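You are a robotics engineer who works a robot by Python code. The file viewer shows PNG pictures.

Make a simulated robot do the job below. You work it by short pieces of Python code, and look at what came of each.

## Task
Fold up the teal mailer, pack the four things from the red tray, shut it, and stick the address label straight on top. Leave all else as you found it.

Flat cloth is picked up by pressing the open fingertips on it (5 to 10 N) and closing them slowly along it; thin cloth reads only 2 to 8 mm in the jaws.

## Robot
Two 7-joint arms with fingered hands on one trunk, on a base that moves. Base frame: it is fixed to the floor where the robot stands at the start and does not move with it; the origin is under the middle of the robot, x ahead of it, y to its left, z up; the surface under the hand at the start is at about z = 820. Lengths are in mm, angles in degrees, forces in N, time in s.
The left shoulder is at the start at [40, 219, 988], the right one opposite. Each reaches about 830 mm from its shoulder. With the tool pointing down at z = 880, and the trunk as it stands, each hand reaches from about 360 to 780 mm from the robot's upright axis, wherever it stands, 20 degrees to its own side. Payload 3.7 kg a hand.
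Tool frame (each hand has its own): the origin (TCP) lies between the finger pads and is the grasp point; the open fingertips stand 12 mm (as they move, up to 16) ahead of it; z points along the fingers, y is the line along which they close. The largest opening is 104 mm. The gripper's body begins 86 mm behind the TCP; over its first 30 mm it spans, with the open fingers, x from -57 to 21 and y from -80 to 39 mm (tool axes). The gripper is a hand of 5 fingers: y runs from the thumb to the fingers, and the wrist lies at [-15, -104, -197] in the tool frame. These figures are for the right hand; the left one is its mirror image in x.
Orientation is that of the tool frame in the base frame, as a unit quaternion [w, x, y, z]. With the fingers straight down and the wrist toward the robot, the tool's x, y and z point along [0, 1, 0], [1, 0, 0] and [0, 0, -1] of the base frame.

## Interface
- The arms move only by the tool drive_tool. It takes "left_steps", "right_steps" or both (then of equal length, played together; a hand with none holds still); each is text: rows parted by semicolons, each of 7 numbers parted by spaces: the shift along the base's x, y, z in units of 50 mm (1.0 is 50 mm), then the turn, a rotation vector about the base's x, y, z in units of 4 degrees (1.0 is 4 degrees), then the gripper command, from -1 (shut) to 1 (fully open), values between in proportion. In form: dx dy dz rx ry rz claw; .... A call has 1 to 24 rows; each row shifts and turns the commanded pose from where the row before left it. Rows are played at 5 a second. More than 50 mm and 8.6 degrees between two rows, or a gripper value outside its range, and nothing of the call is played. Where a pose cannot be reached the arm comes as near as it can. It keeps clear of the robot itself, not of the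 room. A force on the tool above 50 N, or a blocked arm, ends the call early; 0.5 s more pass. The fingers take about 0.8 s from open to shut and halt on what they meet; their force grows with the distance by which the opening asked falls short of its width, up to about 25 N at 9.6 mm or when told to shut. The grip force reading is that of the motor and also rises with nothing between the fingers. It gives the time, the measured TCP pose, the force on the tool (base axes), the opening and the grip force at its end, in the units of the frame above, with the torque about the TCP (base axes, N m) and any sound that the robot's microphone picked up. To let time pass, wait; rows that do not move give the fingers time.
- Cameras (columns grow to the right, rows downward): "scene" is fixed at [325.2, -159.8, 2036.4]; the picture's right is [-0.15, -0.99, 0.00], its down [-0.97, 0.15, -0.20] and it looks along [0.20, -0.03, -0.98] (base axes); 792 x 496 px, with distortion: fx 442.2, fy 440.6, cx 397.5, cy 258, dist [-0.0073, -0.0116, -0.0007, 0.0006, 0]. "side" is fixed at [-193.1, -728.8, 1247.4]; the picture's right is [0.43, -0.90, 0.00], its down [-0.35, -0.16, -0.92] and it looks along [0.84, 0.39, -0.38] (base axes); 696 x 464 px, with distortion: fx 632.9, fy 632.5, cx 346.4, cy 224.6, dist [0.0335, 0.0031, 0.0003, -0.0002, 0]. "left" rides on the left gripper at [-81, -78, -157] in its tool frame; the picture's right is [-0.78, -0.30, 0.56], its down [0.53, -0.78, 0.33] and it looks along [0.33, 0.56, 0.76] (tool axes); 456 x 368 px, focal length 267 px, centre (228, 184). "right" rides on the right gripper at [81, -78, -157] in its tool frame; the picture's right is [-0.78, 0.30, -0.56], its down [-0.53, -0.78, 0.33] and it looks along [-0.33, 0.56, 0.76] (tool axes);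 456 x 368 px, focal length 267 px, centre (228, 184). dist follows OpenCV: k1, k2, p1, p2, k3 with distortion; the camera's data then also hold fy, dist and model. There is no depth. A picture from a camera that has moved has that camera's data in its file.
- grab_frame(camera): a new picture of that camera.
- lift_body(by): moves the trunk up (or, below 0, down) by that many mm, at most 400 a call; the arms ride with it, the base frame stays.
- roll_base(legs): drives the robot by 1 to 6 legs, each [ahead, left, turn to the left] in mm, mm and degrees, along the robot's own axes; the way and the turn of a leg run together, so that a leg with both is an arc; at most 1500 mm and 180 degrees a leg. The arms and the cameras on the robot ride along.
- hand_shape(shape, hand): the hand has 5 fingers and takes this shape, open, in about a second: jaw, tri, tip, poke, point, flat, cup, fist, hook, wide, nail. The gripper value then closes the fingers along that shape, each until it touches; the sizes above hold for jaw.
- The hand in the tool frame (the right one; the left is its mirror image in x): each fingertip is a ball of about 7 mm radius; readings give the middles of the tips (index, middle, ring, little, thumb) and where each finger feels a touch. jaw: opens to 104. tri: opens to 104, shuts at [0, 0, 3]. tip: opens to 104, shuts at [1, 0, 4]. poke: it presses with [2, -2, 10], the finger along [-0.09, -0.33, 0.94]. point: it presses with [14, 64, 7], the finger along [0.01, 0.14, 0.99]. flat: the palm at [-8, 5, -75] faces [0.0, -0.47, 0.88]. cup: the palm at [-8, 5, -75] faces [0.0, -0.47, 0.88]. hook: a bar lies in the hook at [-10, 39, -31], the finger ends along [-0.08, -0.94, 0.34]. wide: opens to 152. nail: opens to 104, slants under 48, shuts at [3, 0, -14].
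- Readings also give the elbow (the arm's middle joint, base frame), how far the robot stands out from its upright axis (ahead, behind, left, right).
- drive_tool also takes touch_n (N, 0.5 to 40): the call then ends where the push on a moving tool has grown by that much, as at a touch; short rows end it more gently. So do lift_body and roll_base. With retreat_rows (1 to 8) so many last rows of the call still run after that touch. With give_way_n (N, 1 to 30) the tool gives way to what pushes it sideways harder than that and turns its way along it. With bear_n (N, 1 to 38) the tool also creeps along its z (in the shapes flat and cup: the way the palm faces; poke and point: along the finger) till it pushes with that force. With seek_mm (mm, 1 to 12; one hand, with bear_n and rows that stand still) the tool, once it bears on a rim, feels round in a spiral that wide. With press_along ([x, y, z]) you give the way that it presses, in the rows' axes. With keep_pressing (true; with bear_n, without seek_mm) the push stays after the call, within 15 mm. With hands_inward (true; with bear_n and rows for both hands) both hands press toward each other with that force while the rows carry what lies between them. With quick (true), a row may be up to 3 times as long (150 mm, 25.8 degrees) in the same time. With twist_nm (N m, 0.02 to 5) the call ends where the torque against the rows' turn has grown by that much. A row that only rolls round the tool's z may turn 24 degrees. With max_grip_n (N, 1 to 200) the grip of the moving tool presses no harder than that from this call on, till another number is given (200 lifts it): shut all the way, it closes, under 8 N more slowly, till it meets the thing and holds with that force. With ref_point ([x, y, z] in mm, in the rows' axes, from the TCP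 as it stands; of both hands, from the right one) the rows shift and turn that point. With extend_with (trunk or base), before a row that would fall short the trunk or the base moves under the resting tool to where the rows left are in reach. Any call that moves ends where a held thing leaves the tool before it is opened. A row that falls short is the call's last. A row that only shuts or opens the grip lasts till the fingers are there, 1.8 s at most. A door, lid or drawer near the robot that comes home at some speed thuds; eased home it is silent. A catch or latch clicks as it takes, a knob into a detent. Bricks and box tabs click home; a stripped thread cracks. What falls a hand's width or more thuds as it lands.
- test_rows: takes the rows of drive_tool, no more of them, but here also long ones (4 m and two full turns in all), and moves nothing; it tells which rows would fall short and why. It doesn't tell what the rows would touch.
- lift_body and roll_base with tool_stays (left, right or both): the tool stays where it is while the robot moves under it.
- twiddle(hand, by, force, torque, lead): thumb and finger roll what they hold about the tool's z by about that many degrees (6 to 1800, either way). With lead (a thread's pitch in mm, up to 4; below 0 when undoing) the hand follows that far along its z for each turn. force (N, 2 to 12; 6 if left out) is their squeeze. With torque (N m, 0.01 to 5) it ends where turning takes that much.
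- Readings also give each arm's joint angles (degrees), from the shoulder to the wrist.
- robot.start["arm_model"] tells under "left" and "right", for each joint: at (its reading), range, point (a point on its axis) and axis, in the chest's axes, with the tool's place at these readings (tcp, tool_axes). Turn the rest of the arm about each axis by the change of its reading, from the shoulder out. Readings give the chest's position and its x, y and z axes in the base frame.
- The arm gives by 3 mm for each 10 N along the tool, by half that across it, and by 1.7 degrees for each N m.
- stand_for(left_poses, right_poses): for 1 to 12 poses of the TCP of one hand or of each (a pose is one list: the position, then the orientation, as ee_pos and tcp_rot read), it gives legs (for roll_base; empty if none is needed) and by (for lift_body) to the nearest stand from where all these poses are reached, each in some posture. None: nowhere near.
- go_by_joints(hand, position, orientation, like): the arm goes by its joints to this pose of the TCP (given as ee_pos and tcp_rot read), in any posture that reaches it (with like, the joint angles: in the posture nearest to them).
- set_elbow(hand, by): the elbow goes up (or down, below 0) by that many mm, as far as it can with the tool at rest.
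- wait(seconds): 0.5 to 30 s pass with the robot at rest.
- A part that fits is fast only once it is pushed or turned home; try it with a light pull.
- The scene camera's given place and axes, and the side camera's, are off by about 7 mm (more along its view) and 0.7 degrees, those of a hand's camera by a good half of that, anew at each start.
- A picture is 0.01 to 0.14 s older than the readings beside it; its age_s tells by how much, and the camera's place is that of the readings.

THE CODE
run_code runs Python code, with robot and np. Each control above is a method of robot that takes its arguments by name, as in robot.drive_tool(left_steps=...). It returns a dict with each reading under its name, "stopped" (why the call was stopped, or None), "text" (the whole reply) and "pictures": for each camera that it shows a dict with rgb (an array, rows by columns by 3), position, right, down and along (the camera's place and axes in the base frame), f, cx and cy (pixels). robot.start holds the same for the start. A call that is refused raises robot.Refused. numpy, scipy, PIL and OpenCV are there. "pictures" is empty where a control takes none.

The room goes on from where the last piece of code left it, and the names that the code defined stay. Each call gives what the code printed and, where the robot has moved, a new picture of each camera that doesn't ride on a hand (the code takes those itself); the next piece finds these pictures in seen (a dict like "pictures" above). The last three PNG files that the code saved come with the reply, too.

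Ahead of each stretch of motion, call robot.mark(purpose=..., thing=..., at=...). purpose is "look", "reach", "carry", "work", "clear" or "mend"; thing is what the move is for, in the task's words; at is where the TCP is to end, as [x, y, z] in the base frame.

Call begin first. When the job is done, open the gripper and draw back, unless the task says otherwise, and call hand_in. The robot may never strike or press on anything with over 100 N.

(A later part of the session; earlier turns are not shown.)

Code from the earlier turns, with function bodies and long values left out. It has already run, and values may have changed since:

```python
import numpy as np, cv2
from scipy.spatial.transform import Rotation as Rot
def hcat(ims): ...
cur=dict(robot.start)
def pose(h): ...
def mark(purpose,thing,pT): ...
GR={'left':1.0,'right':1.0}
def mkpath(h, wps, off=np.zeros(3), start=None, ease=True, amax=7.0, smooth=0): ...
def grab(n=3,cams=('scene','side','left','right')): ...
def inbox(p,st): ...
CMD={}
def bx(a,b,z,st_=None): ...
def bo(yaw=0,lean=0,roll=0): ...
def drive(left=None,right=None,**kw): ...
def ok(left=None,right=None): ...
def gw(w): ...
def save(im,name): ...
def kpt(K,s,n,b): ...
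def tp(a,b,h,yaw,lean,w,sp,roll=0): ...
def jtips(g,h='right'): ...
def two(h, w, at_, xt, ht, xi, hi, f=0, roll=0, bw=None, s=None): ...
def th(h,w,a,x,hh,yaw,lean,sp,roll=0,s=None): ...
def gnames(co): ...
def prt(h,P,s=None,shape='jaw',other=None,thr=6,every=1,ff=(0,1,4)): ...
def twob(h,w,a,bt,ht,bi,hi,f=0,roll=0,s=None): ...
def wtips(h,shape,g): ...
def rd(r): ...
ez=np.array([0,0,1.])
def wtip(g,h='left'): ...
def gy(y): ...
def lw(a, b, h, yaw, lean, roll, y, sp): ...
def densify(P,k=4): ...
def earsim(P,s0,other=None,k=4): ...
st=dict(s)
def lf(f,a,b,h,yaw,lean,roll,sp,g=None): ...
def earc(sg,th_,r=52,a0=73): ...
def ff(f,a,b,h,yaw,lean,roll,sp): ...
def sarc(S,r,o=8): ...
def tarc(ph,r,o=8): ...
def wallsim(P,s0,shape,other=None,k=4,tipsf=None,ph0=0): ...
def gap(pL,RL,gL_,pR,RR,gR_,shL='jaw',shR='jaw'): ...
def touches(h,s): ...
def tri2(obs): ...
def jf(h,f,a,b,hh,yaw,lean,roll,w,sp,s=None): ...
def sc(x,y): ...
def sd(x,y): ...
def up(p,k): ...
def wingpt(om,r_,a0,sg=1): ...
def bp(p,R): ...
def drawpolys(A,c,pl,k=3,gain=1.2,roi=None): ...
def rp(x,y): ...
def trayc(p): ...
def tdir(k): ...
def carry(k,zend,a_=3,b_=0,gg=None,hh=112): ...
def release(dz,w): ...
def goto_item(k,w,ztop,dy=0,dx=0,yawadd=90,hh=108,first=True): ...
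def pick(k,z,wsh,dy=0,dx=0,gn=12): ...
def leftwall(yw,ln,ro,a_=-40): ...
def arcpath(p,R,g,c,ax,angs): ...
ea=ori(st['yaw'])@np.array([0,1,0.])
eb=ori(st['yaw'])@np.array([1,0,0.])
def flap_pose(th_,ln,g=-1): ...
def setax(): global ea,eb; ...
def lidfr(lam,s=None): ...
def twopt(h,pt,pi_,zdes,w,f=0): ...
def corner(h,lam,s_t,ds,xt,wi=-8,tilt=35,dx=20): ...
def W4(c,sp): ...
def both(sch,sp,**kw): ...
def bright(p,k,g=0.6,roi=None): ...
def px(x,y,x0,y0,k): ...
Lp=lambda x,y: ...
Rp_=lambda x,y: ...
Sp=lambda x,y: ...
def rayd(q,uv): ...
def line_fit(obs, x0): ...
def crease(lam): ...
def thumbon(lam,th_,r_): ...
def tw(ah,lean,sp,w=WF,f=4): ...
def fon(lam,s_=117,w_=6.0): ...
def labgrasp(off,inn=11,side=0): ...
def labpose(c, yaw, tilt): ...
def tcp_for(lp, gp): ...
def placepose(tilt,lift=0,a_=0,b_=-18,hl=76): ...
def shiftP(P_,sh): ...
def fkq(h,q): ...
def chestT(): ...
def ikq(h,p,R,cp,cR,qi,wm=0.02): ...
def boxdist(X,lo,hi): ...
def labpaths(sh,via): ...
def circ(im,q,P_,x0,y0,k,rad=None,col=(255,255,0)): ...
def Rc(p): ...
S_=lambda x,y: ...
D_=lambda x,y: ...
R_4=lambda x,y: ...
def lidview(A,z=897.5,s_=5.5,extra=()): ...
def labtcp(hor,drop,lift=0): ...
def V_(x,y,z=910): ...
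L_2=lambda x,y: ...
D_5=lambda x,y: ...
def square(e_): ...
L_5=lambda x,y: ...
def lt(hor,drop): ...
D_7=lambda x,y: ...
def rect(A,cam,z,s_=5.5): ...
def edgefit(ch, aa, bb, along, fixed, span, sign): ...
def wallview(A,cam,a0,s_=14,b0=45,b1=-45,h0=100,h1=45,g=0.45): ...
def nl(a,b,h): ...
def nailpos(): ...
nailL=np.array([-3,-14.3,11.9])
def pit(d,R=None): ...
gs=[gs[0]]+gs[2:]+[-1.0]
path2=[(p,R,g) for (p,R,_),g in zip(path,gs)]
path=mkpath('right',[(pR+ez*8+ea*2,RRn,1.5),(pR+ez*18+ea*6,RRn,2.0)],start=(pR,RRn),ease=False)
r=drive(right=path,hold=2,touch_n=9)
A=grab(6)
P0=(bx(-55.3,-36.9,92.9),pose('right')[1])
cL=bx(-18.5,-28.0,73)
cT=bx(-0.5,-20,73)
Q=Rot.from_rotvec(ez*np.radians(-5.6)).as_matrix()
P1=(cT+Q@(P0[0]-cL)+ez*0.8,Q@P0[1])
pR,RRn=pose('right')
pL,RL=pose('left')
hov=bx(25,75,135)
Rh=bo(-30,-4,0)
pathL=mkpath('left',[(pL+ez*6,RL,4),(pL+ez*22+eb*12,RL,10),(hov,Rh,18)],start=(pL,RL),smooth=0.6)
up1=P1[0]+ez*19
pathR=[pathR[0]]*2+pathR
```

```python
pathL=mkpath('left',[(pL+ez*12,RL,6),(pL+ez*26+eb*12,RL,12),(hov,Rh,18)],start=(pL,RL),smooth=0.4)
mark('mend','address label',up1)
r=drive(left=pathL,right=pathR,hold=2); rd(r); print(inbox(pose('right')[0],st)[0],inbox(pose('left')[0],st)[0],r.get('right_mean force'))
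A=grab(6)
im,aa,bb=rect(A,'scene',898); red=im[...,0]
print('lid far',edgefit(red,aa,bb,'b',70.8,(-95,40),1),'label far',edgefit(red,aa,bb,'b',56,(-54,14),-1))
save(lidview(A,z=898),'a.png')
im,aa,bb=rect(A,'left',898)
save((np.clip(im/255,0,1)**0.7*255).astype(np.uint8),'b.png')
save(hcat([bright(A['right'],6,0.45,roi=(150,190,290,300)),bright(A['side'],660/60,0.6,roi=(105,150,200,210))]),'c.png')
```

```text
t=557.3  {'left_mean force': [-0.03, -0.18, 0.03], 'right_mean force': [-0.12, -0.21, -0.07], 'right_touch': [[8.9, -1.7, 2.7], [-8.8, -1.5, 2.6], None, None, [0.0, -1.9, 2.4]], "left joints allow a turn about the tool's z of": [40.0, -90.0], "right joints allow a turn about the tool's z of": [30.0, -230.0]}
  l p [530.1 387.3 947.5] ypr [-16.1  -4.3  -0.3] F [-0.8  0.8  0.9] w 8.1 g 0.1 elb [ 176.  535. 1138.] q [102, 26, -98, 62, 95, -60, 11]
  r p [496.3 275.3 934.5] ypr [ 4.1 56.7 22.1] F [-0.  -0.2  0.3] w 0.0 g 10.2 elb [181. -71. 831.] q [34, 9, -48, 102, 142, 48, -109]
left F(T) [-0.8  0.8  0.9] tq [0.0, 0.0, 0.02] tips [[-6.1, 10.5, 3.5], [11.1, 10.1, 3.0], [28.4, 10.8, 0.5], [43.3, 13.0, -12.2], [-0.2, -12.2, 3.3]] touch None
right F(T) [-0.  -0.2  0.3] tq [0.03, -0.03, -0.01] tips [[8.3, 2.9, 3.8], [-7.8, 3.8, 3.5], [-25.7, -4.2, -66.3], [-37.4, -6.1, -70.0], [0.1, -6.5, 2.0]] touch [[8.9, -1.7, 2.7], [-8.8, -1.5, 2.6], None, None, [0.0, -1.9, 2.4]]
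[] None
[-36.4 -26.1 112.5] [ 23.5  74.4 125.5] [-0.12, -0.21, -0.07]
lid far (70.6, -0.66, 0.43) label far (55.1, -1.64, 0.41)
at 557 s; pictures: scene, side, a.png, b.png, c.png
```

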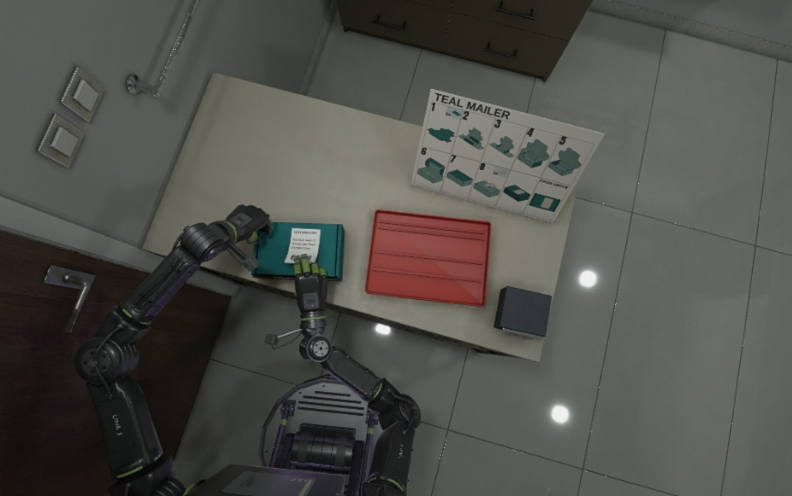

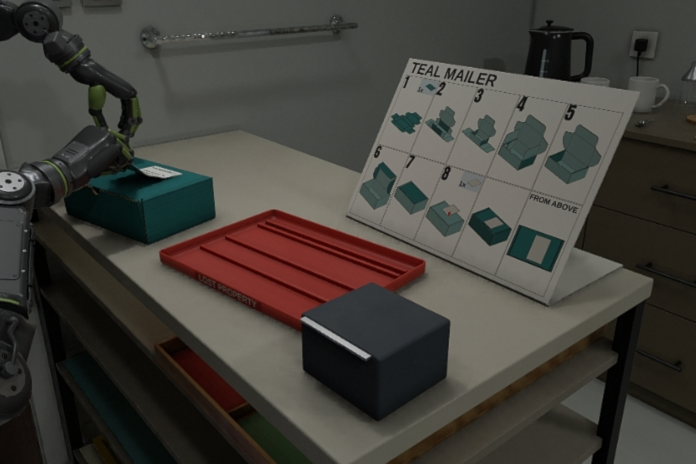

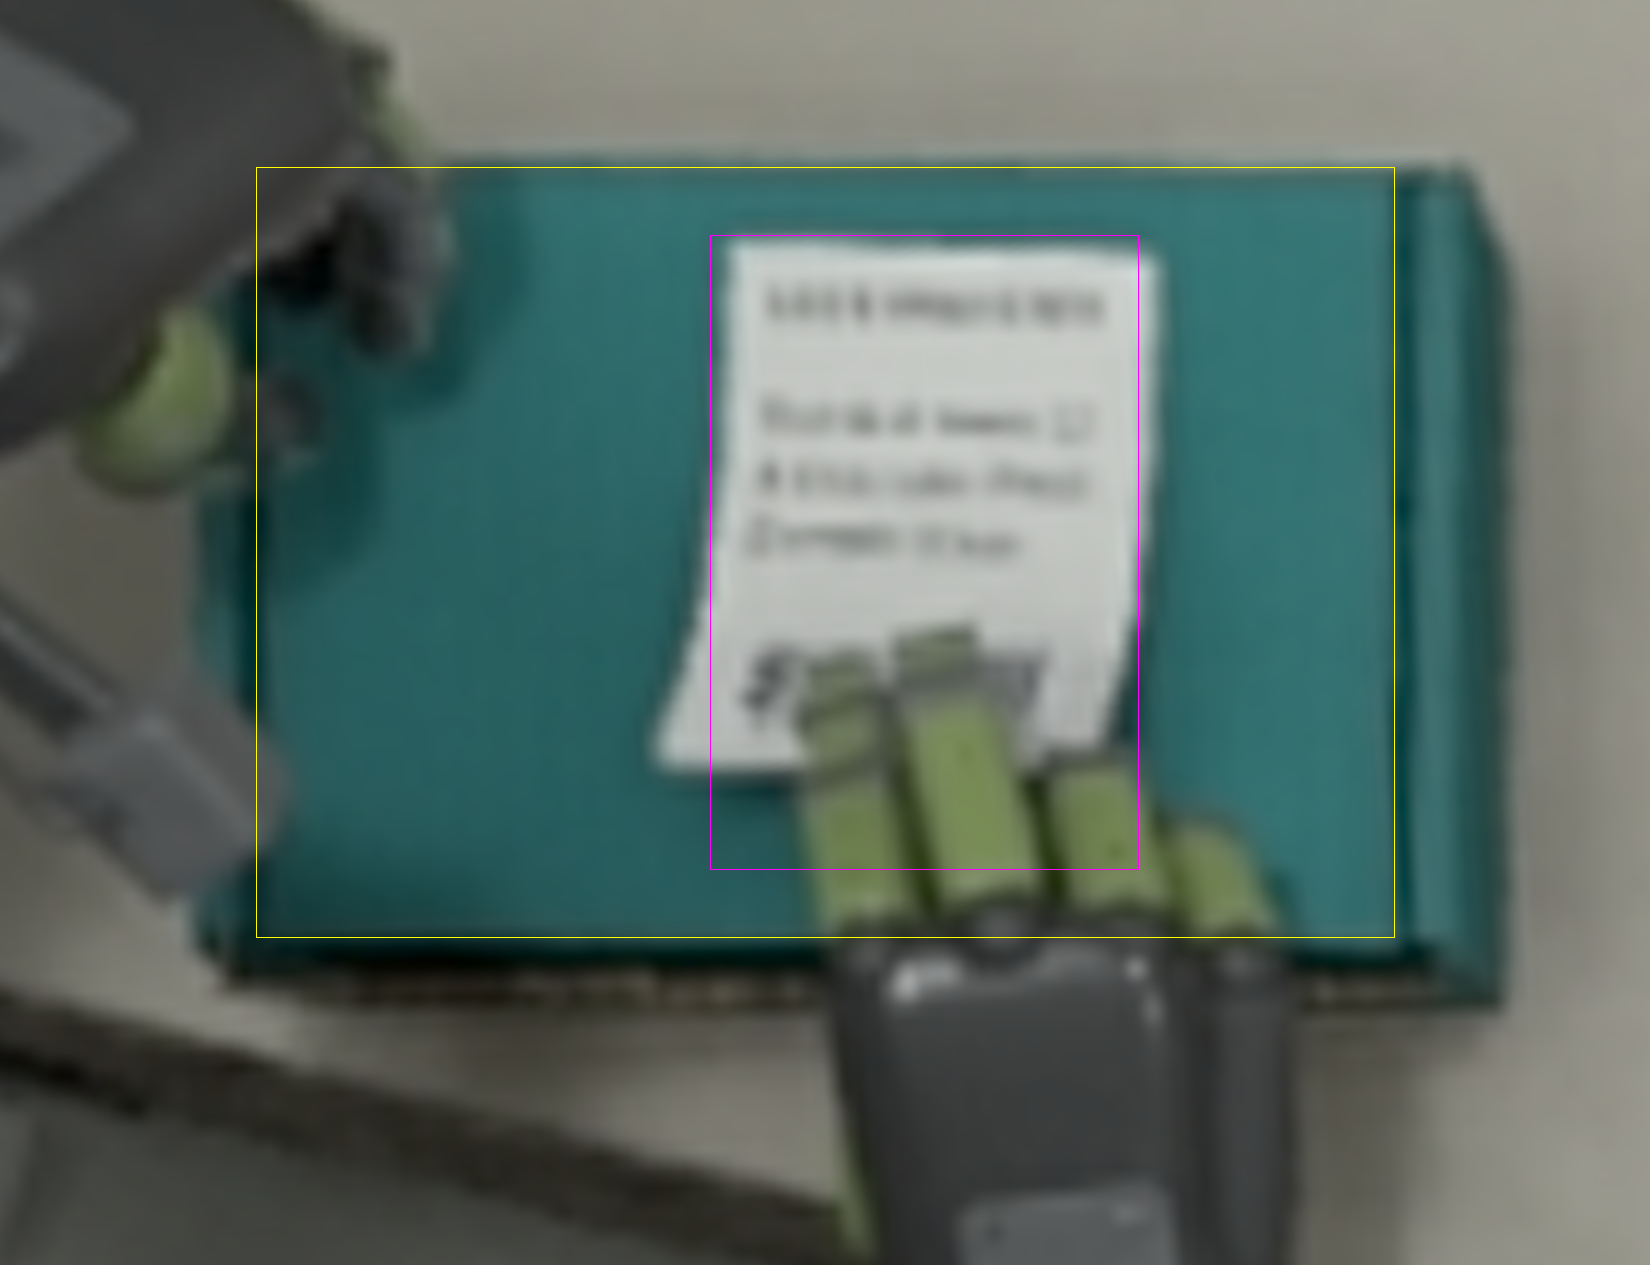

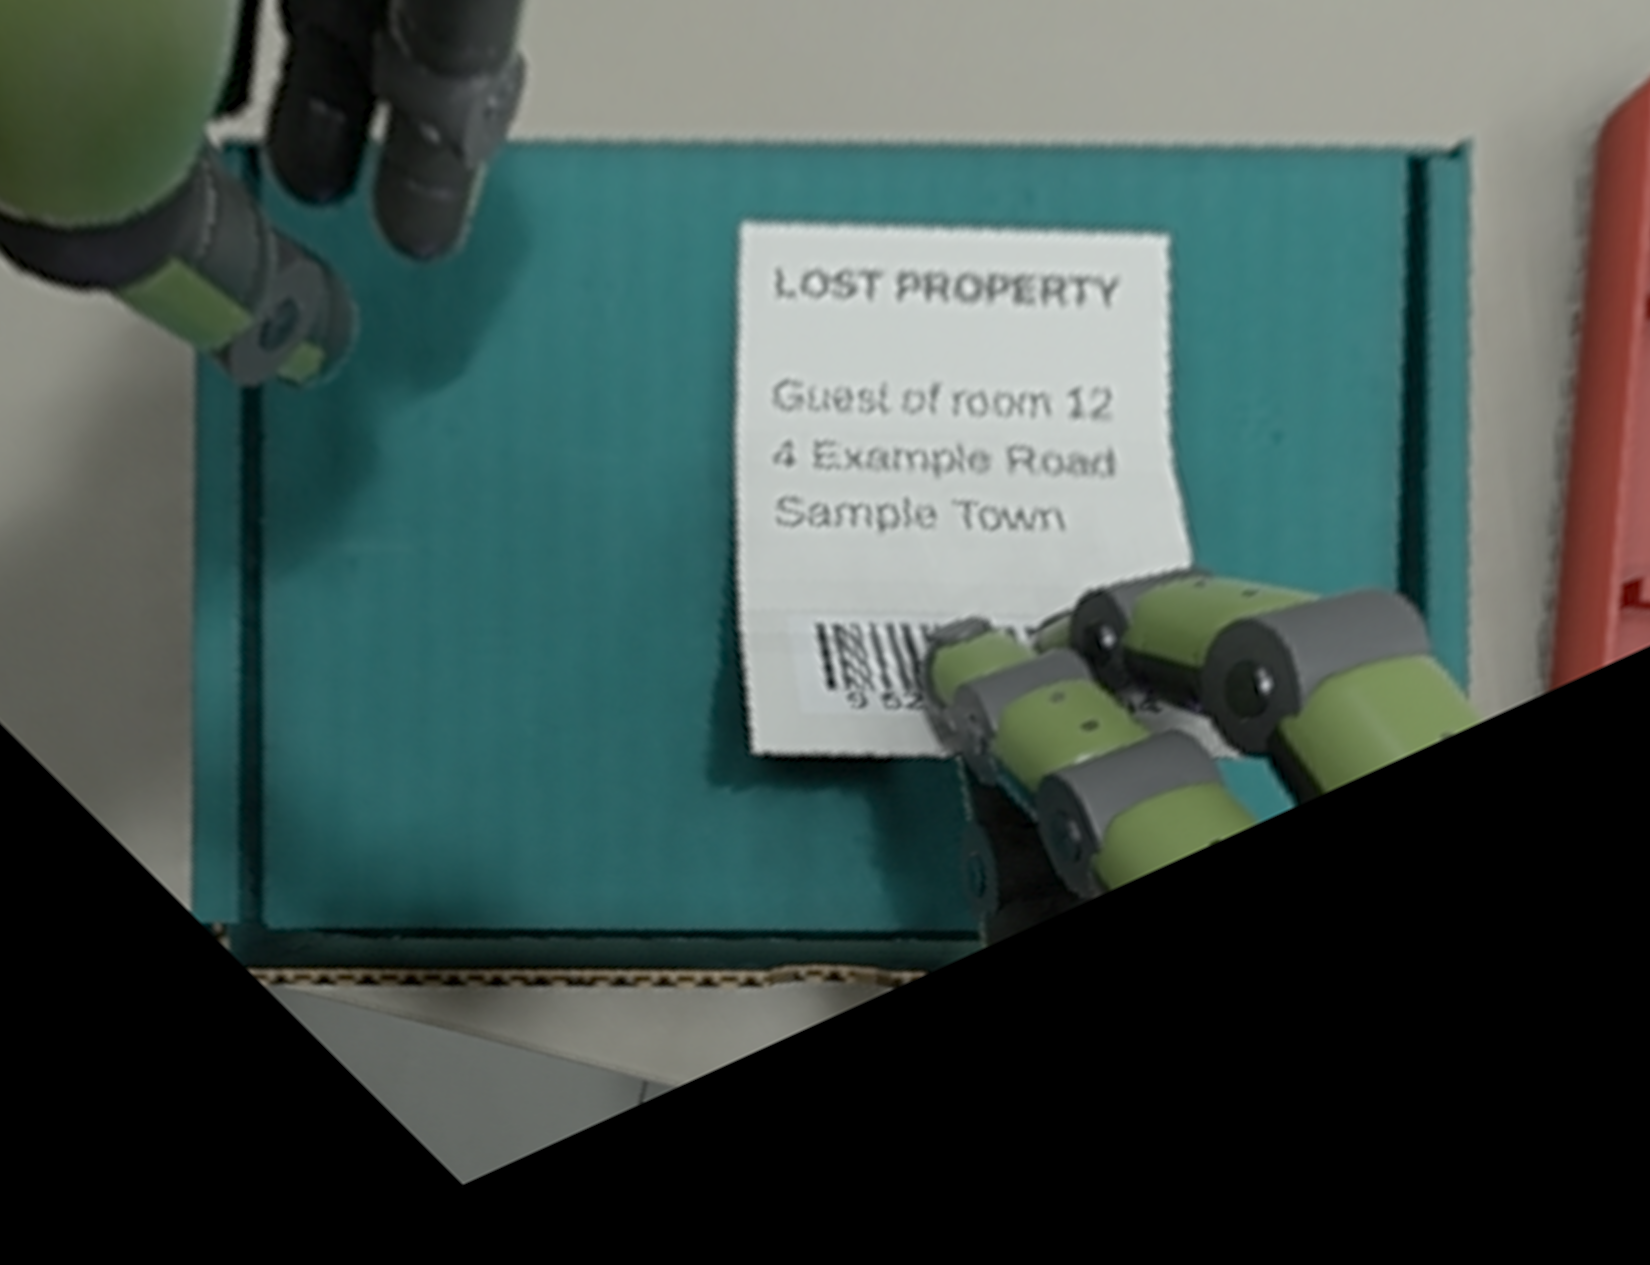

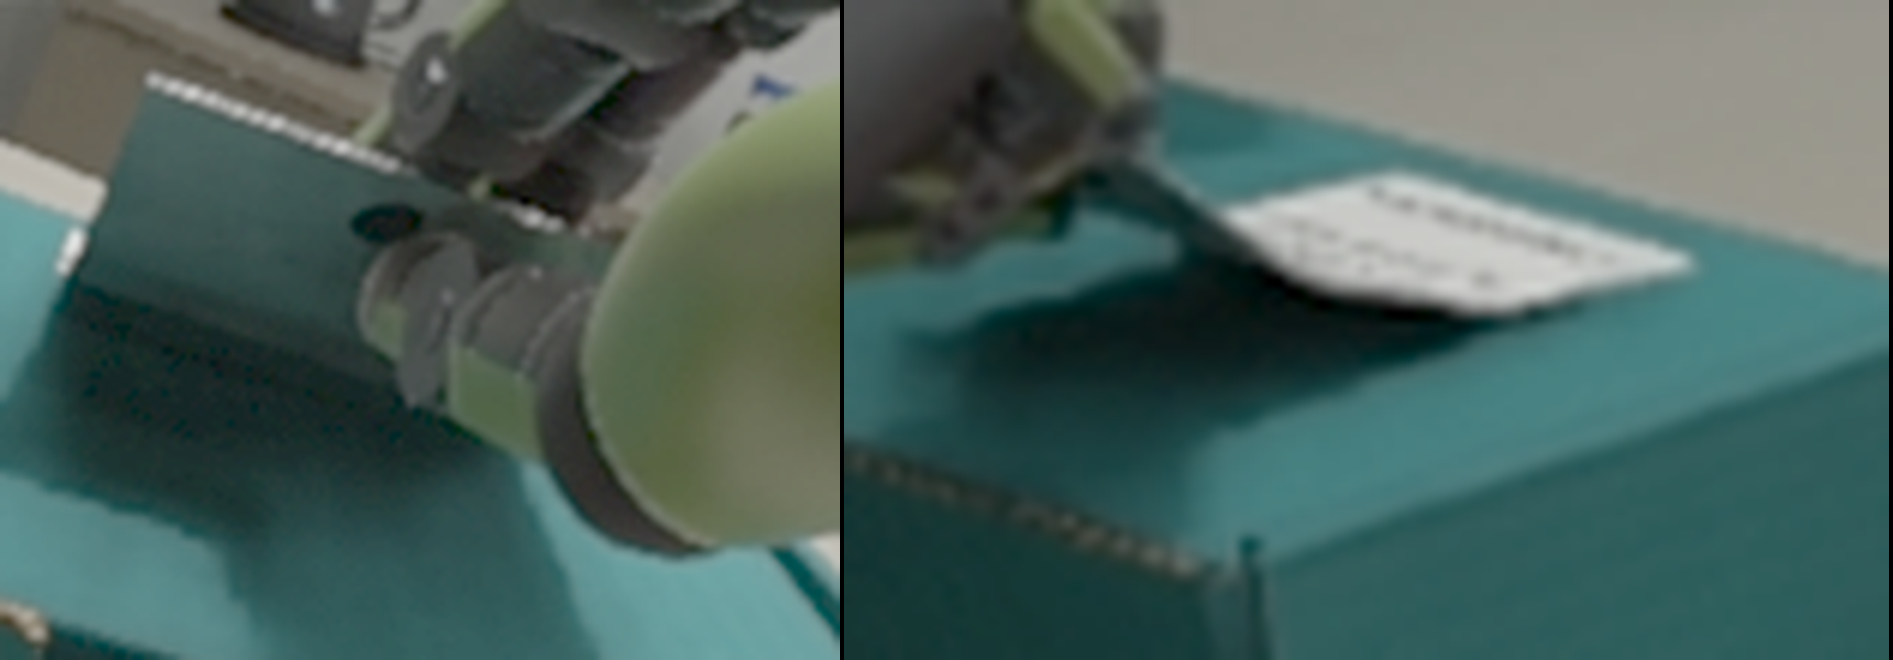

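```python
CMD['left']=pose('left')
p0,R_0=CMD['right']; print(inbox(p0,st)[0])
Q=Rot.from_rotvec(ez*np.radians(1.0)).as_matrix(); c=bx(10,-20,73)
p1=c+Q@(p0-c); R1_=Q@R_0
path=mkpath('right',[(p1-ez*4,R1_,1.5),(p1-ez*18.5,R1_,3)],start=CMD['right'],amax=0.4,ease=True)
print(len(path),ok(right=path))
mark('mend','address label',path[-1][0])
r=drive(right=path,hold=2,touch_n=4); rd(r); print(inbox(pose('right')[0],st)[0],r.get('right_mean force'))
A=grab(6)
im,aa,bb=rect(A,'scene',898); red=im[...,0]
print('lid far',edgefit(red,aa,bb,'b',70.8,(-95,40),1),'label far',edgefit(red,aa,bb,'b',56,(-54,14),-1))
save(lidview(A,z=898),'a.png')
im,aa,bb=rect(A,'left',898); red=im[...,0]
print('L: lid far',edgefit(red,aa,bb,'b',73,(-95,45),1),'label far',edgefit(red,aa,bb,'b',59,(-56,10),-1))
save((np.clip(im/255,0,1)**0.7*255).astype(np.uint8),'b.png')
save(hcat([bright(A['right'],6,0.45,roi=(150,190,290,300)),bright(A['side'],660/60,0.6,roi=(105,150,200,210))]),'c.png')
```

```text
[-38.  -25.3 112.7]
10 True
t=559.7  {'left_mean force': [-0.25, 0.1, 0.15], 'right_mean force': [-0.62, -0.58, -0.03], 'right_touch': [[9.0, -2.3, 2.1], [-8.8, -1.2, 2.9], None, None, [-0.2, -1.7, 3.3]], "right joints allow a turn about the tool's z of": [30.0, -240.0]}
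  r p [494.5 276.  916.3] ypr [ 5.5 56.8 22.1] F [-0.7 -0.8  0. ] w 0.0 g 10.0 elb [173. -77. 827.] q [33, 10, -48, 101, 140, 45, -106]
left F(T) [0.3 0.1 0.2] tq [-0.01, 0.01, 0.02] tips [[-6.1, 10.5, 3.5], [11.1, 10.1, 3.0], [28.4, 10.8, 0.5], [43.3, 13.0, -12.2], [-0.2, -12.2, 3.3]] touch None
right F(T) [-0.7 -0.8  0. ] tq [-0.01, 0.01, -0.02] tips [[9.7, 3.0, 3.9], [-8.5, 4.1, 4.2], [-25.7, -4.2, -66.3], [-37.4, -6.1, -70.0], [0.1, -6.5, 2.0]] touch [[9.0, -2.3, 2.1], [-8.8, -1.2, 2.9], None, None, [-0.2, -1.7, 3.3]]
[] None
[-38.  -25.   94.3] [-0.62, -0.58, -0.03]
lid far (70.6, -0.69, 0.43) label far (58.0, -1.01, 0.25)
L: lid far (74.1, -0.47, 0.08) label far (61.5, -0.34, 0.07)
at 560 s; pictures: scene, side, a.png, b.png, c.png
```

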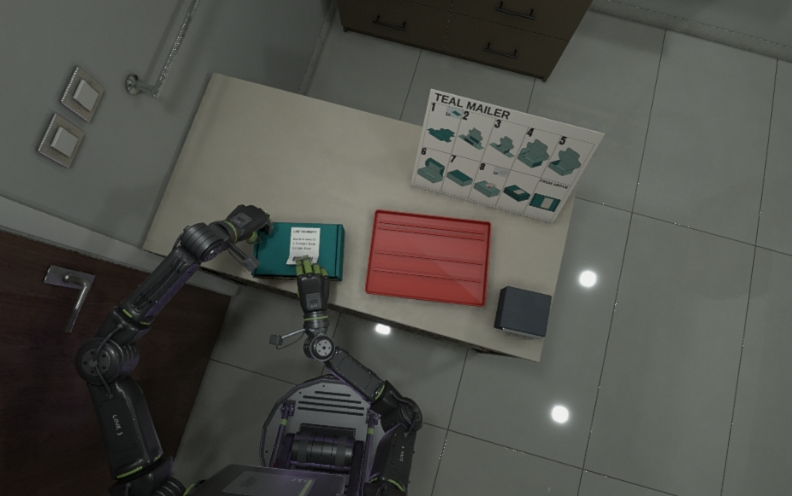

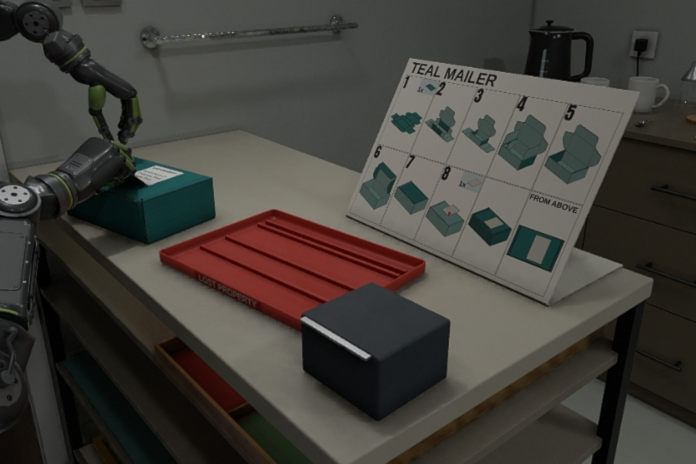

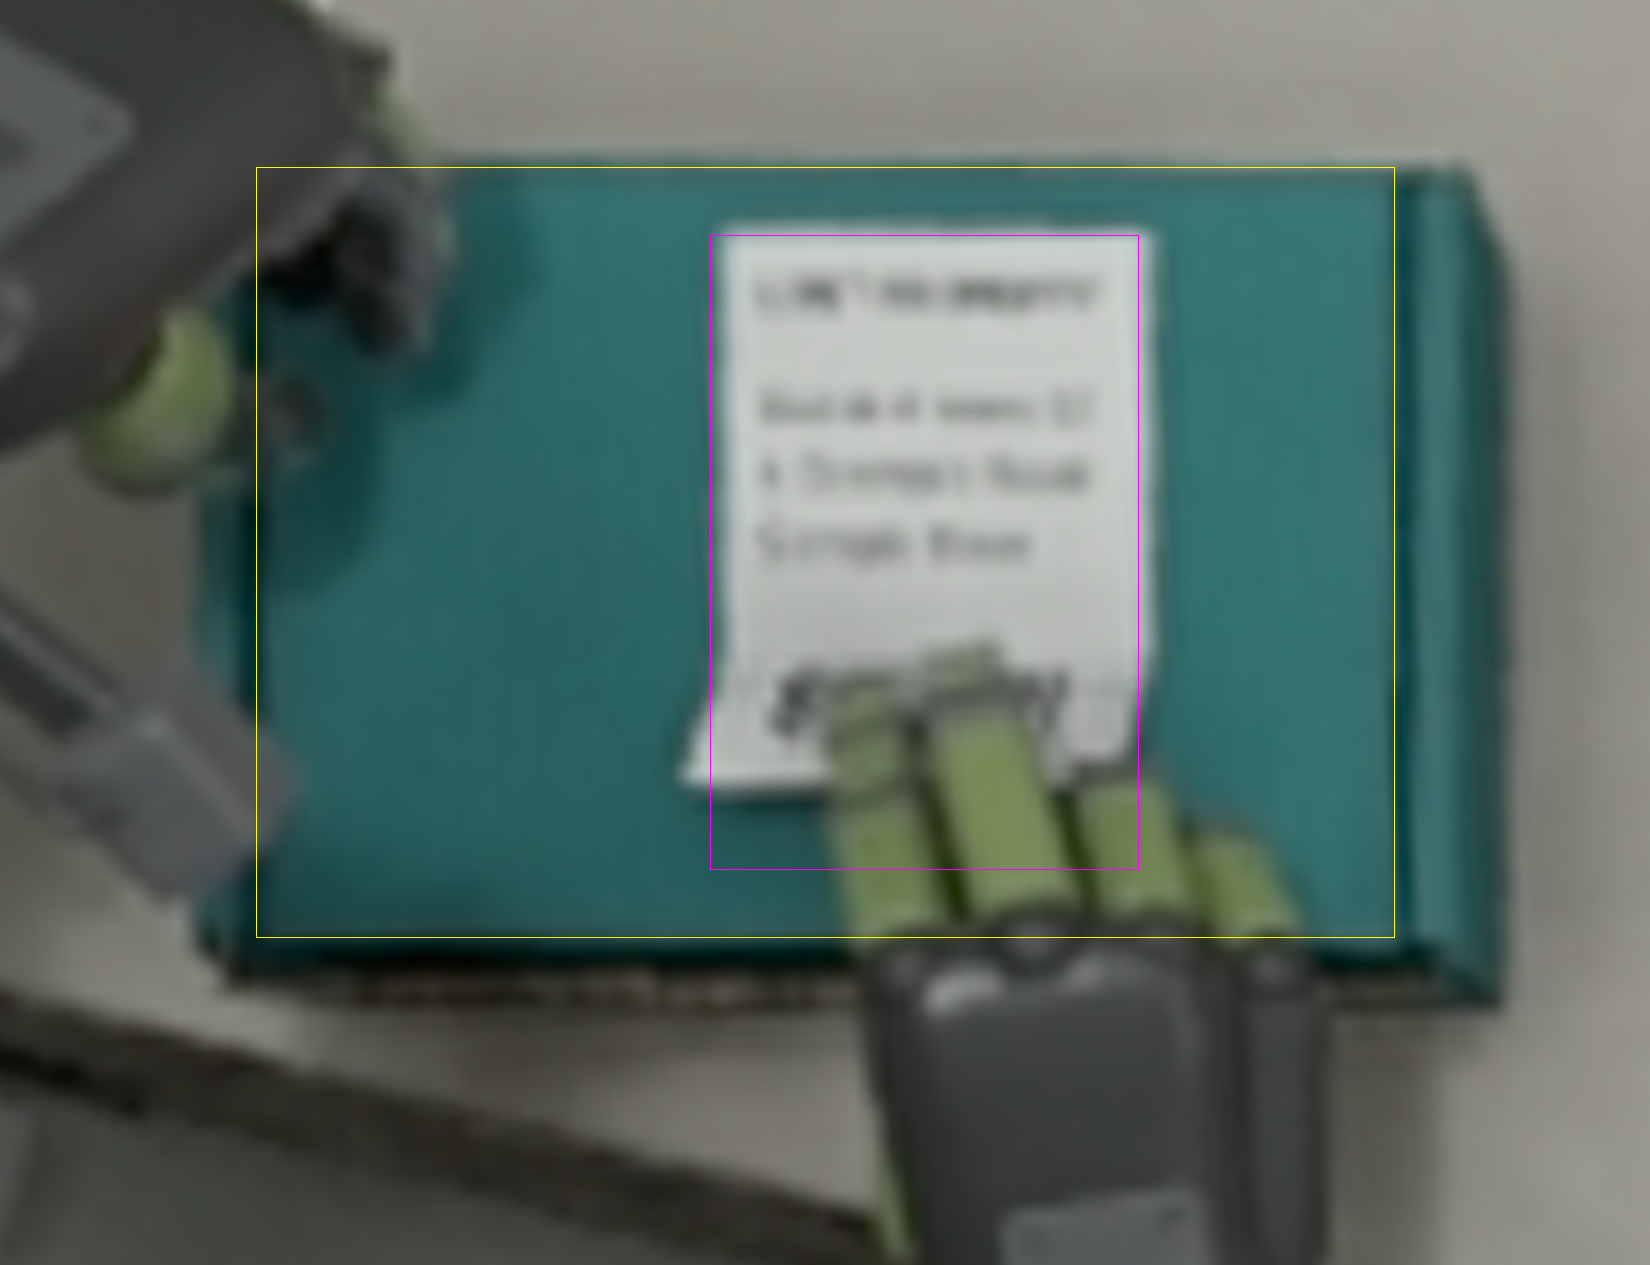

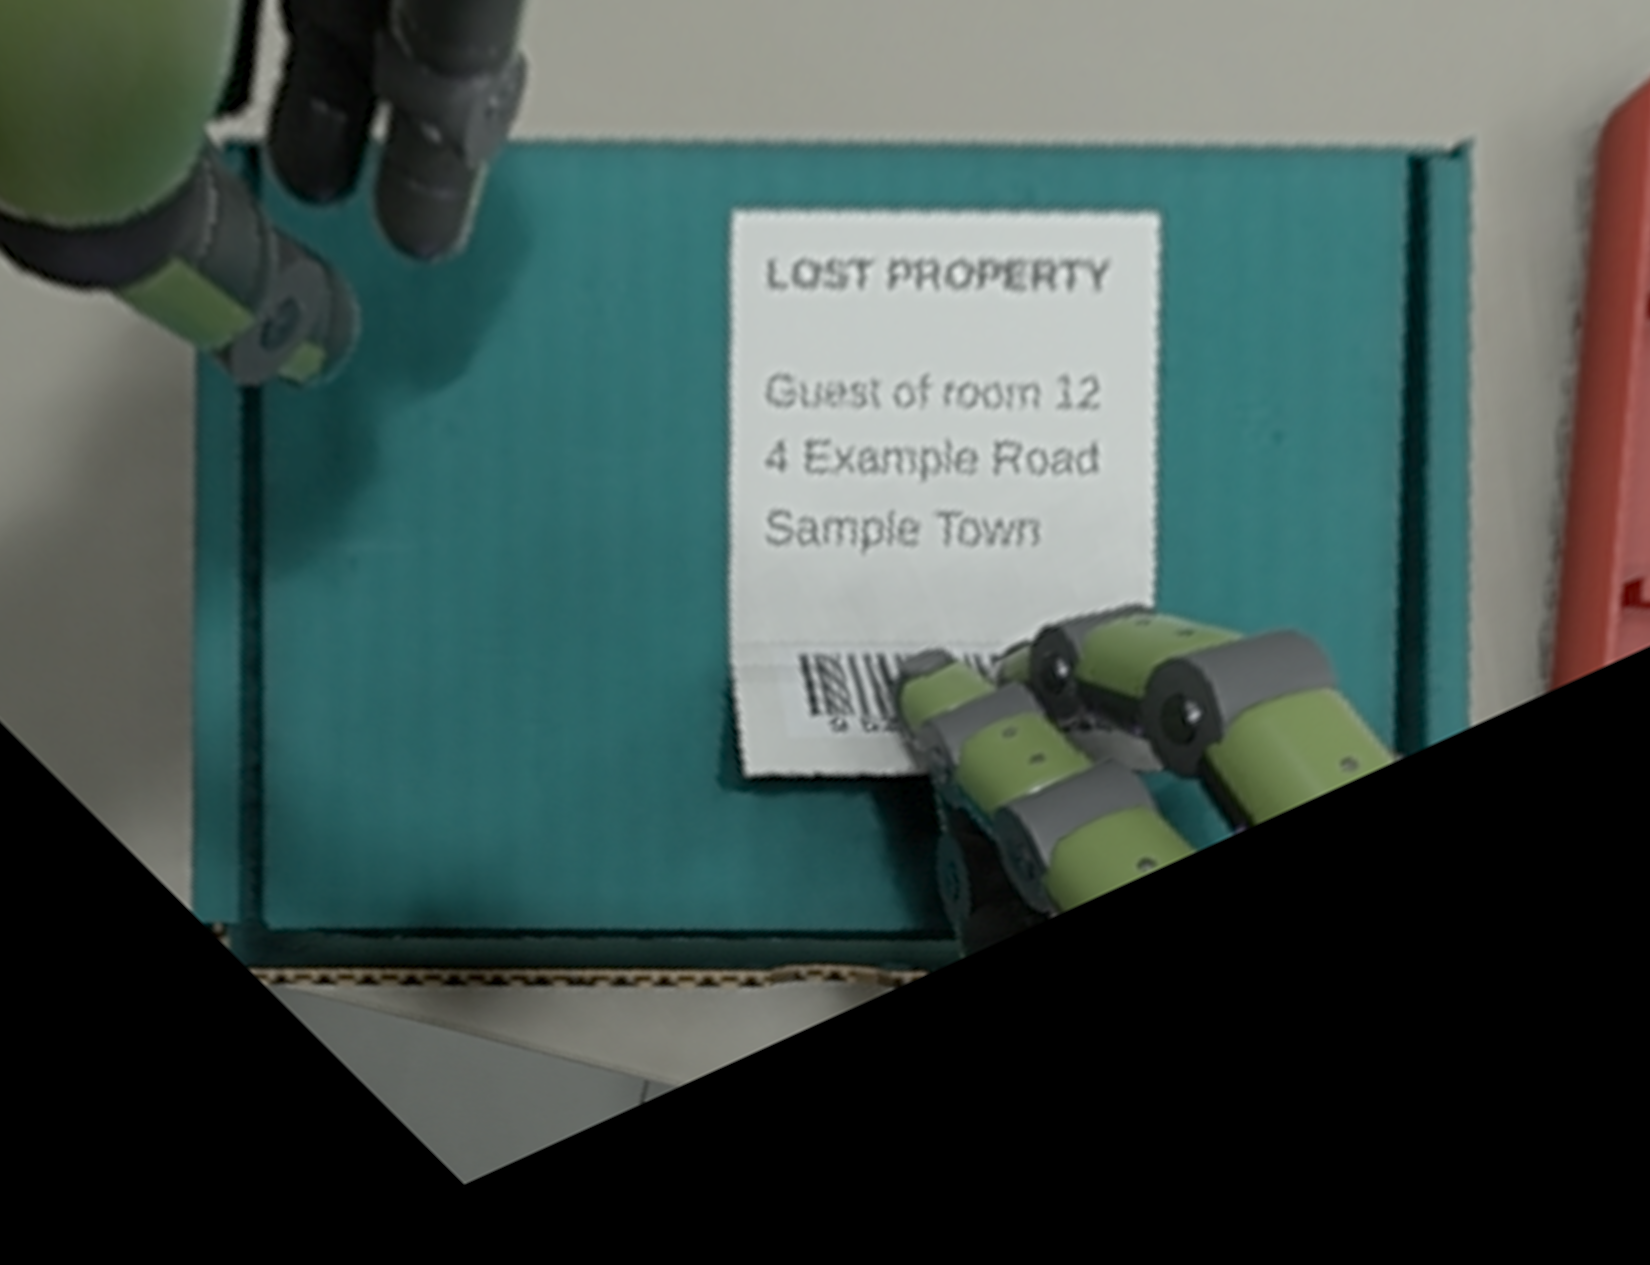

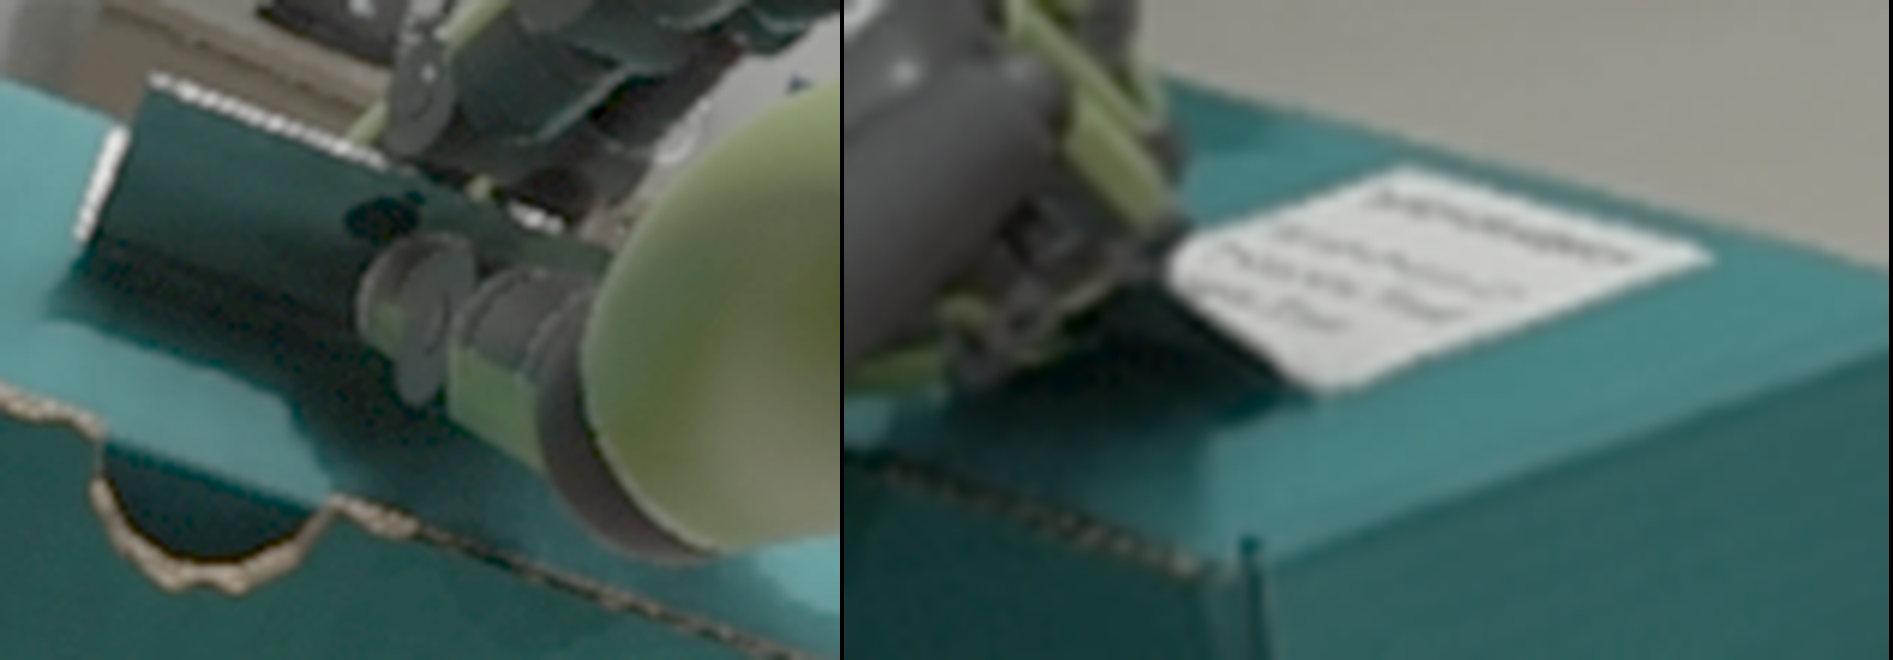

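```python
Rh=bo(-30,-4,0); pp=bx(9,-8,75)-Rh@nailL
pR,RRn=pose('right')
print(inbox(pp,st)[0],gap(pp,Rh,GR['left'],pR,RRn,-1),gap(pp,Rh,GR['left'],pR+RRn[:,1]*7,RRn,gw(34)))
path=mkpath('left',[(pp+ez*22+eb*22,Rh,24),(pp+ez*12,Rh,14),(pp+ez*3.5,Rh,6)],start=CMD['left'],smooth=0.7)
print(len(path),ok(left=path))
mark('mend','address label',pp)
r=drive(left=path); rd(r)
pl=CMD['left']
r=drive(left=[(pl[0],pl[1],GR['left'])]*2,hold=7,bear_n=12,press_along=[0,0,-1],keep_pressing=True); rd(r)
print(inbox(pose('left')[0],st)[0])
A=grab(6)
save(lidview(A,z=898),'a.png')
save(bright(A['left'],7,0.55,roi=(200,100,456,320)),'b.png')
save(hcat([bright(A['right'],6,0.45,roi=(150,190,290,300)),bright(A['side'],660/60,0.6,roi=(105,150,200,210))]),'c.png')
```

```text
[ 23.6 -12.9  85.9] thumb2-idx0:29 thumb2-idx0:19
8 True
t=562.1  {'right_touch': [[10.0, -1.9, 2.8], [-9.0, -0.8, 2.5], None, None, [0.1, -2.4, 3.6]], "left joints allow a turn about the tool's z of": [40.0, -70.0]}
  l p [551.2 303.8 911.1] ypr [-16.   -4.2   0.3] F [ 1.3  0.  -0.2] w 8.1 g 0.0 elb [ 207.  479. 1128.] q [99, 14, -101, 57, 92, -56, 18]
left F(T) [ 1.3  0.  -0.2] tq [0.01, 0.01, 0.02] tips [[-6.1, 10.5, 3.5], [11.1, 10.1, 3.0], [28.4, 10.8, 0.5], [43.3, 13.0, -12.2], [-0.2, -12.2, 3.3]] touch None
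right F(T) [-0.4 -1.4 -0.4] tq [0.01, 0.01, 0.01] tips [[9.7, 3.0, 3.9], [-9.8, 2.6, 3.4], [-25.7, -4.2, -66.3], [-37.4, -6.1, -70.0], [0.1, -6.5, 2.0]] touch [[10.0, -1.9, 2.8], [-9.0, -0.8, 2.5], None, None, [0.1, -2.4, 3.6]]
[] None
t=564.2  {'left_mean force': [1.12, 0.04, 9.9], 'left_still pressing with': 12, 'left_touch': [[-9.5, 9.9, 10.3], [8.2, 9.1, 10.6], None, None, None], 'right_mean force': [0.34, -0.17, -1.1], 'right_touch': [[7.7, -1.9, 3.0], [-8.7, -1.6, 1.9], None, None, [-0.6, -2.0, 3.8]], "left joints allow a turn about the tool's z of": [40.0, -70.0]}
  l p [552.6 302.9 908.7] ypr [-15.9  -3.3   0.3] F [ 0.2 -0.1 11.4] w 8.9 g 0.2 elb [ 206.  478. 1123.] q [98, 14, -101, 56, 91, -55, 19]
left F(T) [ 0.2 -0.1 11.4] tq [-0.09, -0.06, -0.06] tips [[-6.3, 9.7, 3.4], [10.8, 11.6, 3.5], [28.4, 10.8, 0.5], [43.3, 13.0, -12.2], [-0.2, -12.2, 3.3]] touch [[-9.5, 9.9, 10.3], [8.2, 9.1, 10.6], None, None, None]
right F(T) [ 0.6  0.1 -1.3] tq [0.01, 0.01, -0.02] tips [[7.6, 2.6, 4.7], [-9.8, 2.6, 3.4], [-25.7, -4.2, -66.3], [-37.4, -6.1, -70.0], [-1.0, -7.3, 2.1]] touch [[7.7, -1.9, 3.0], [-8.7, -1.6, 1.9], None, None, [-0.6, -2.0, 3.8]]
[] None
[ 24.8 -12.9  86.7]
at 564 s; pictures: scene, side, a.png, b.png, c.png
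```

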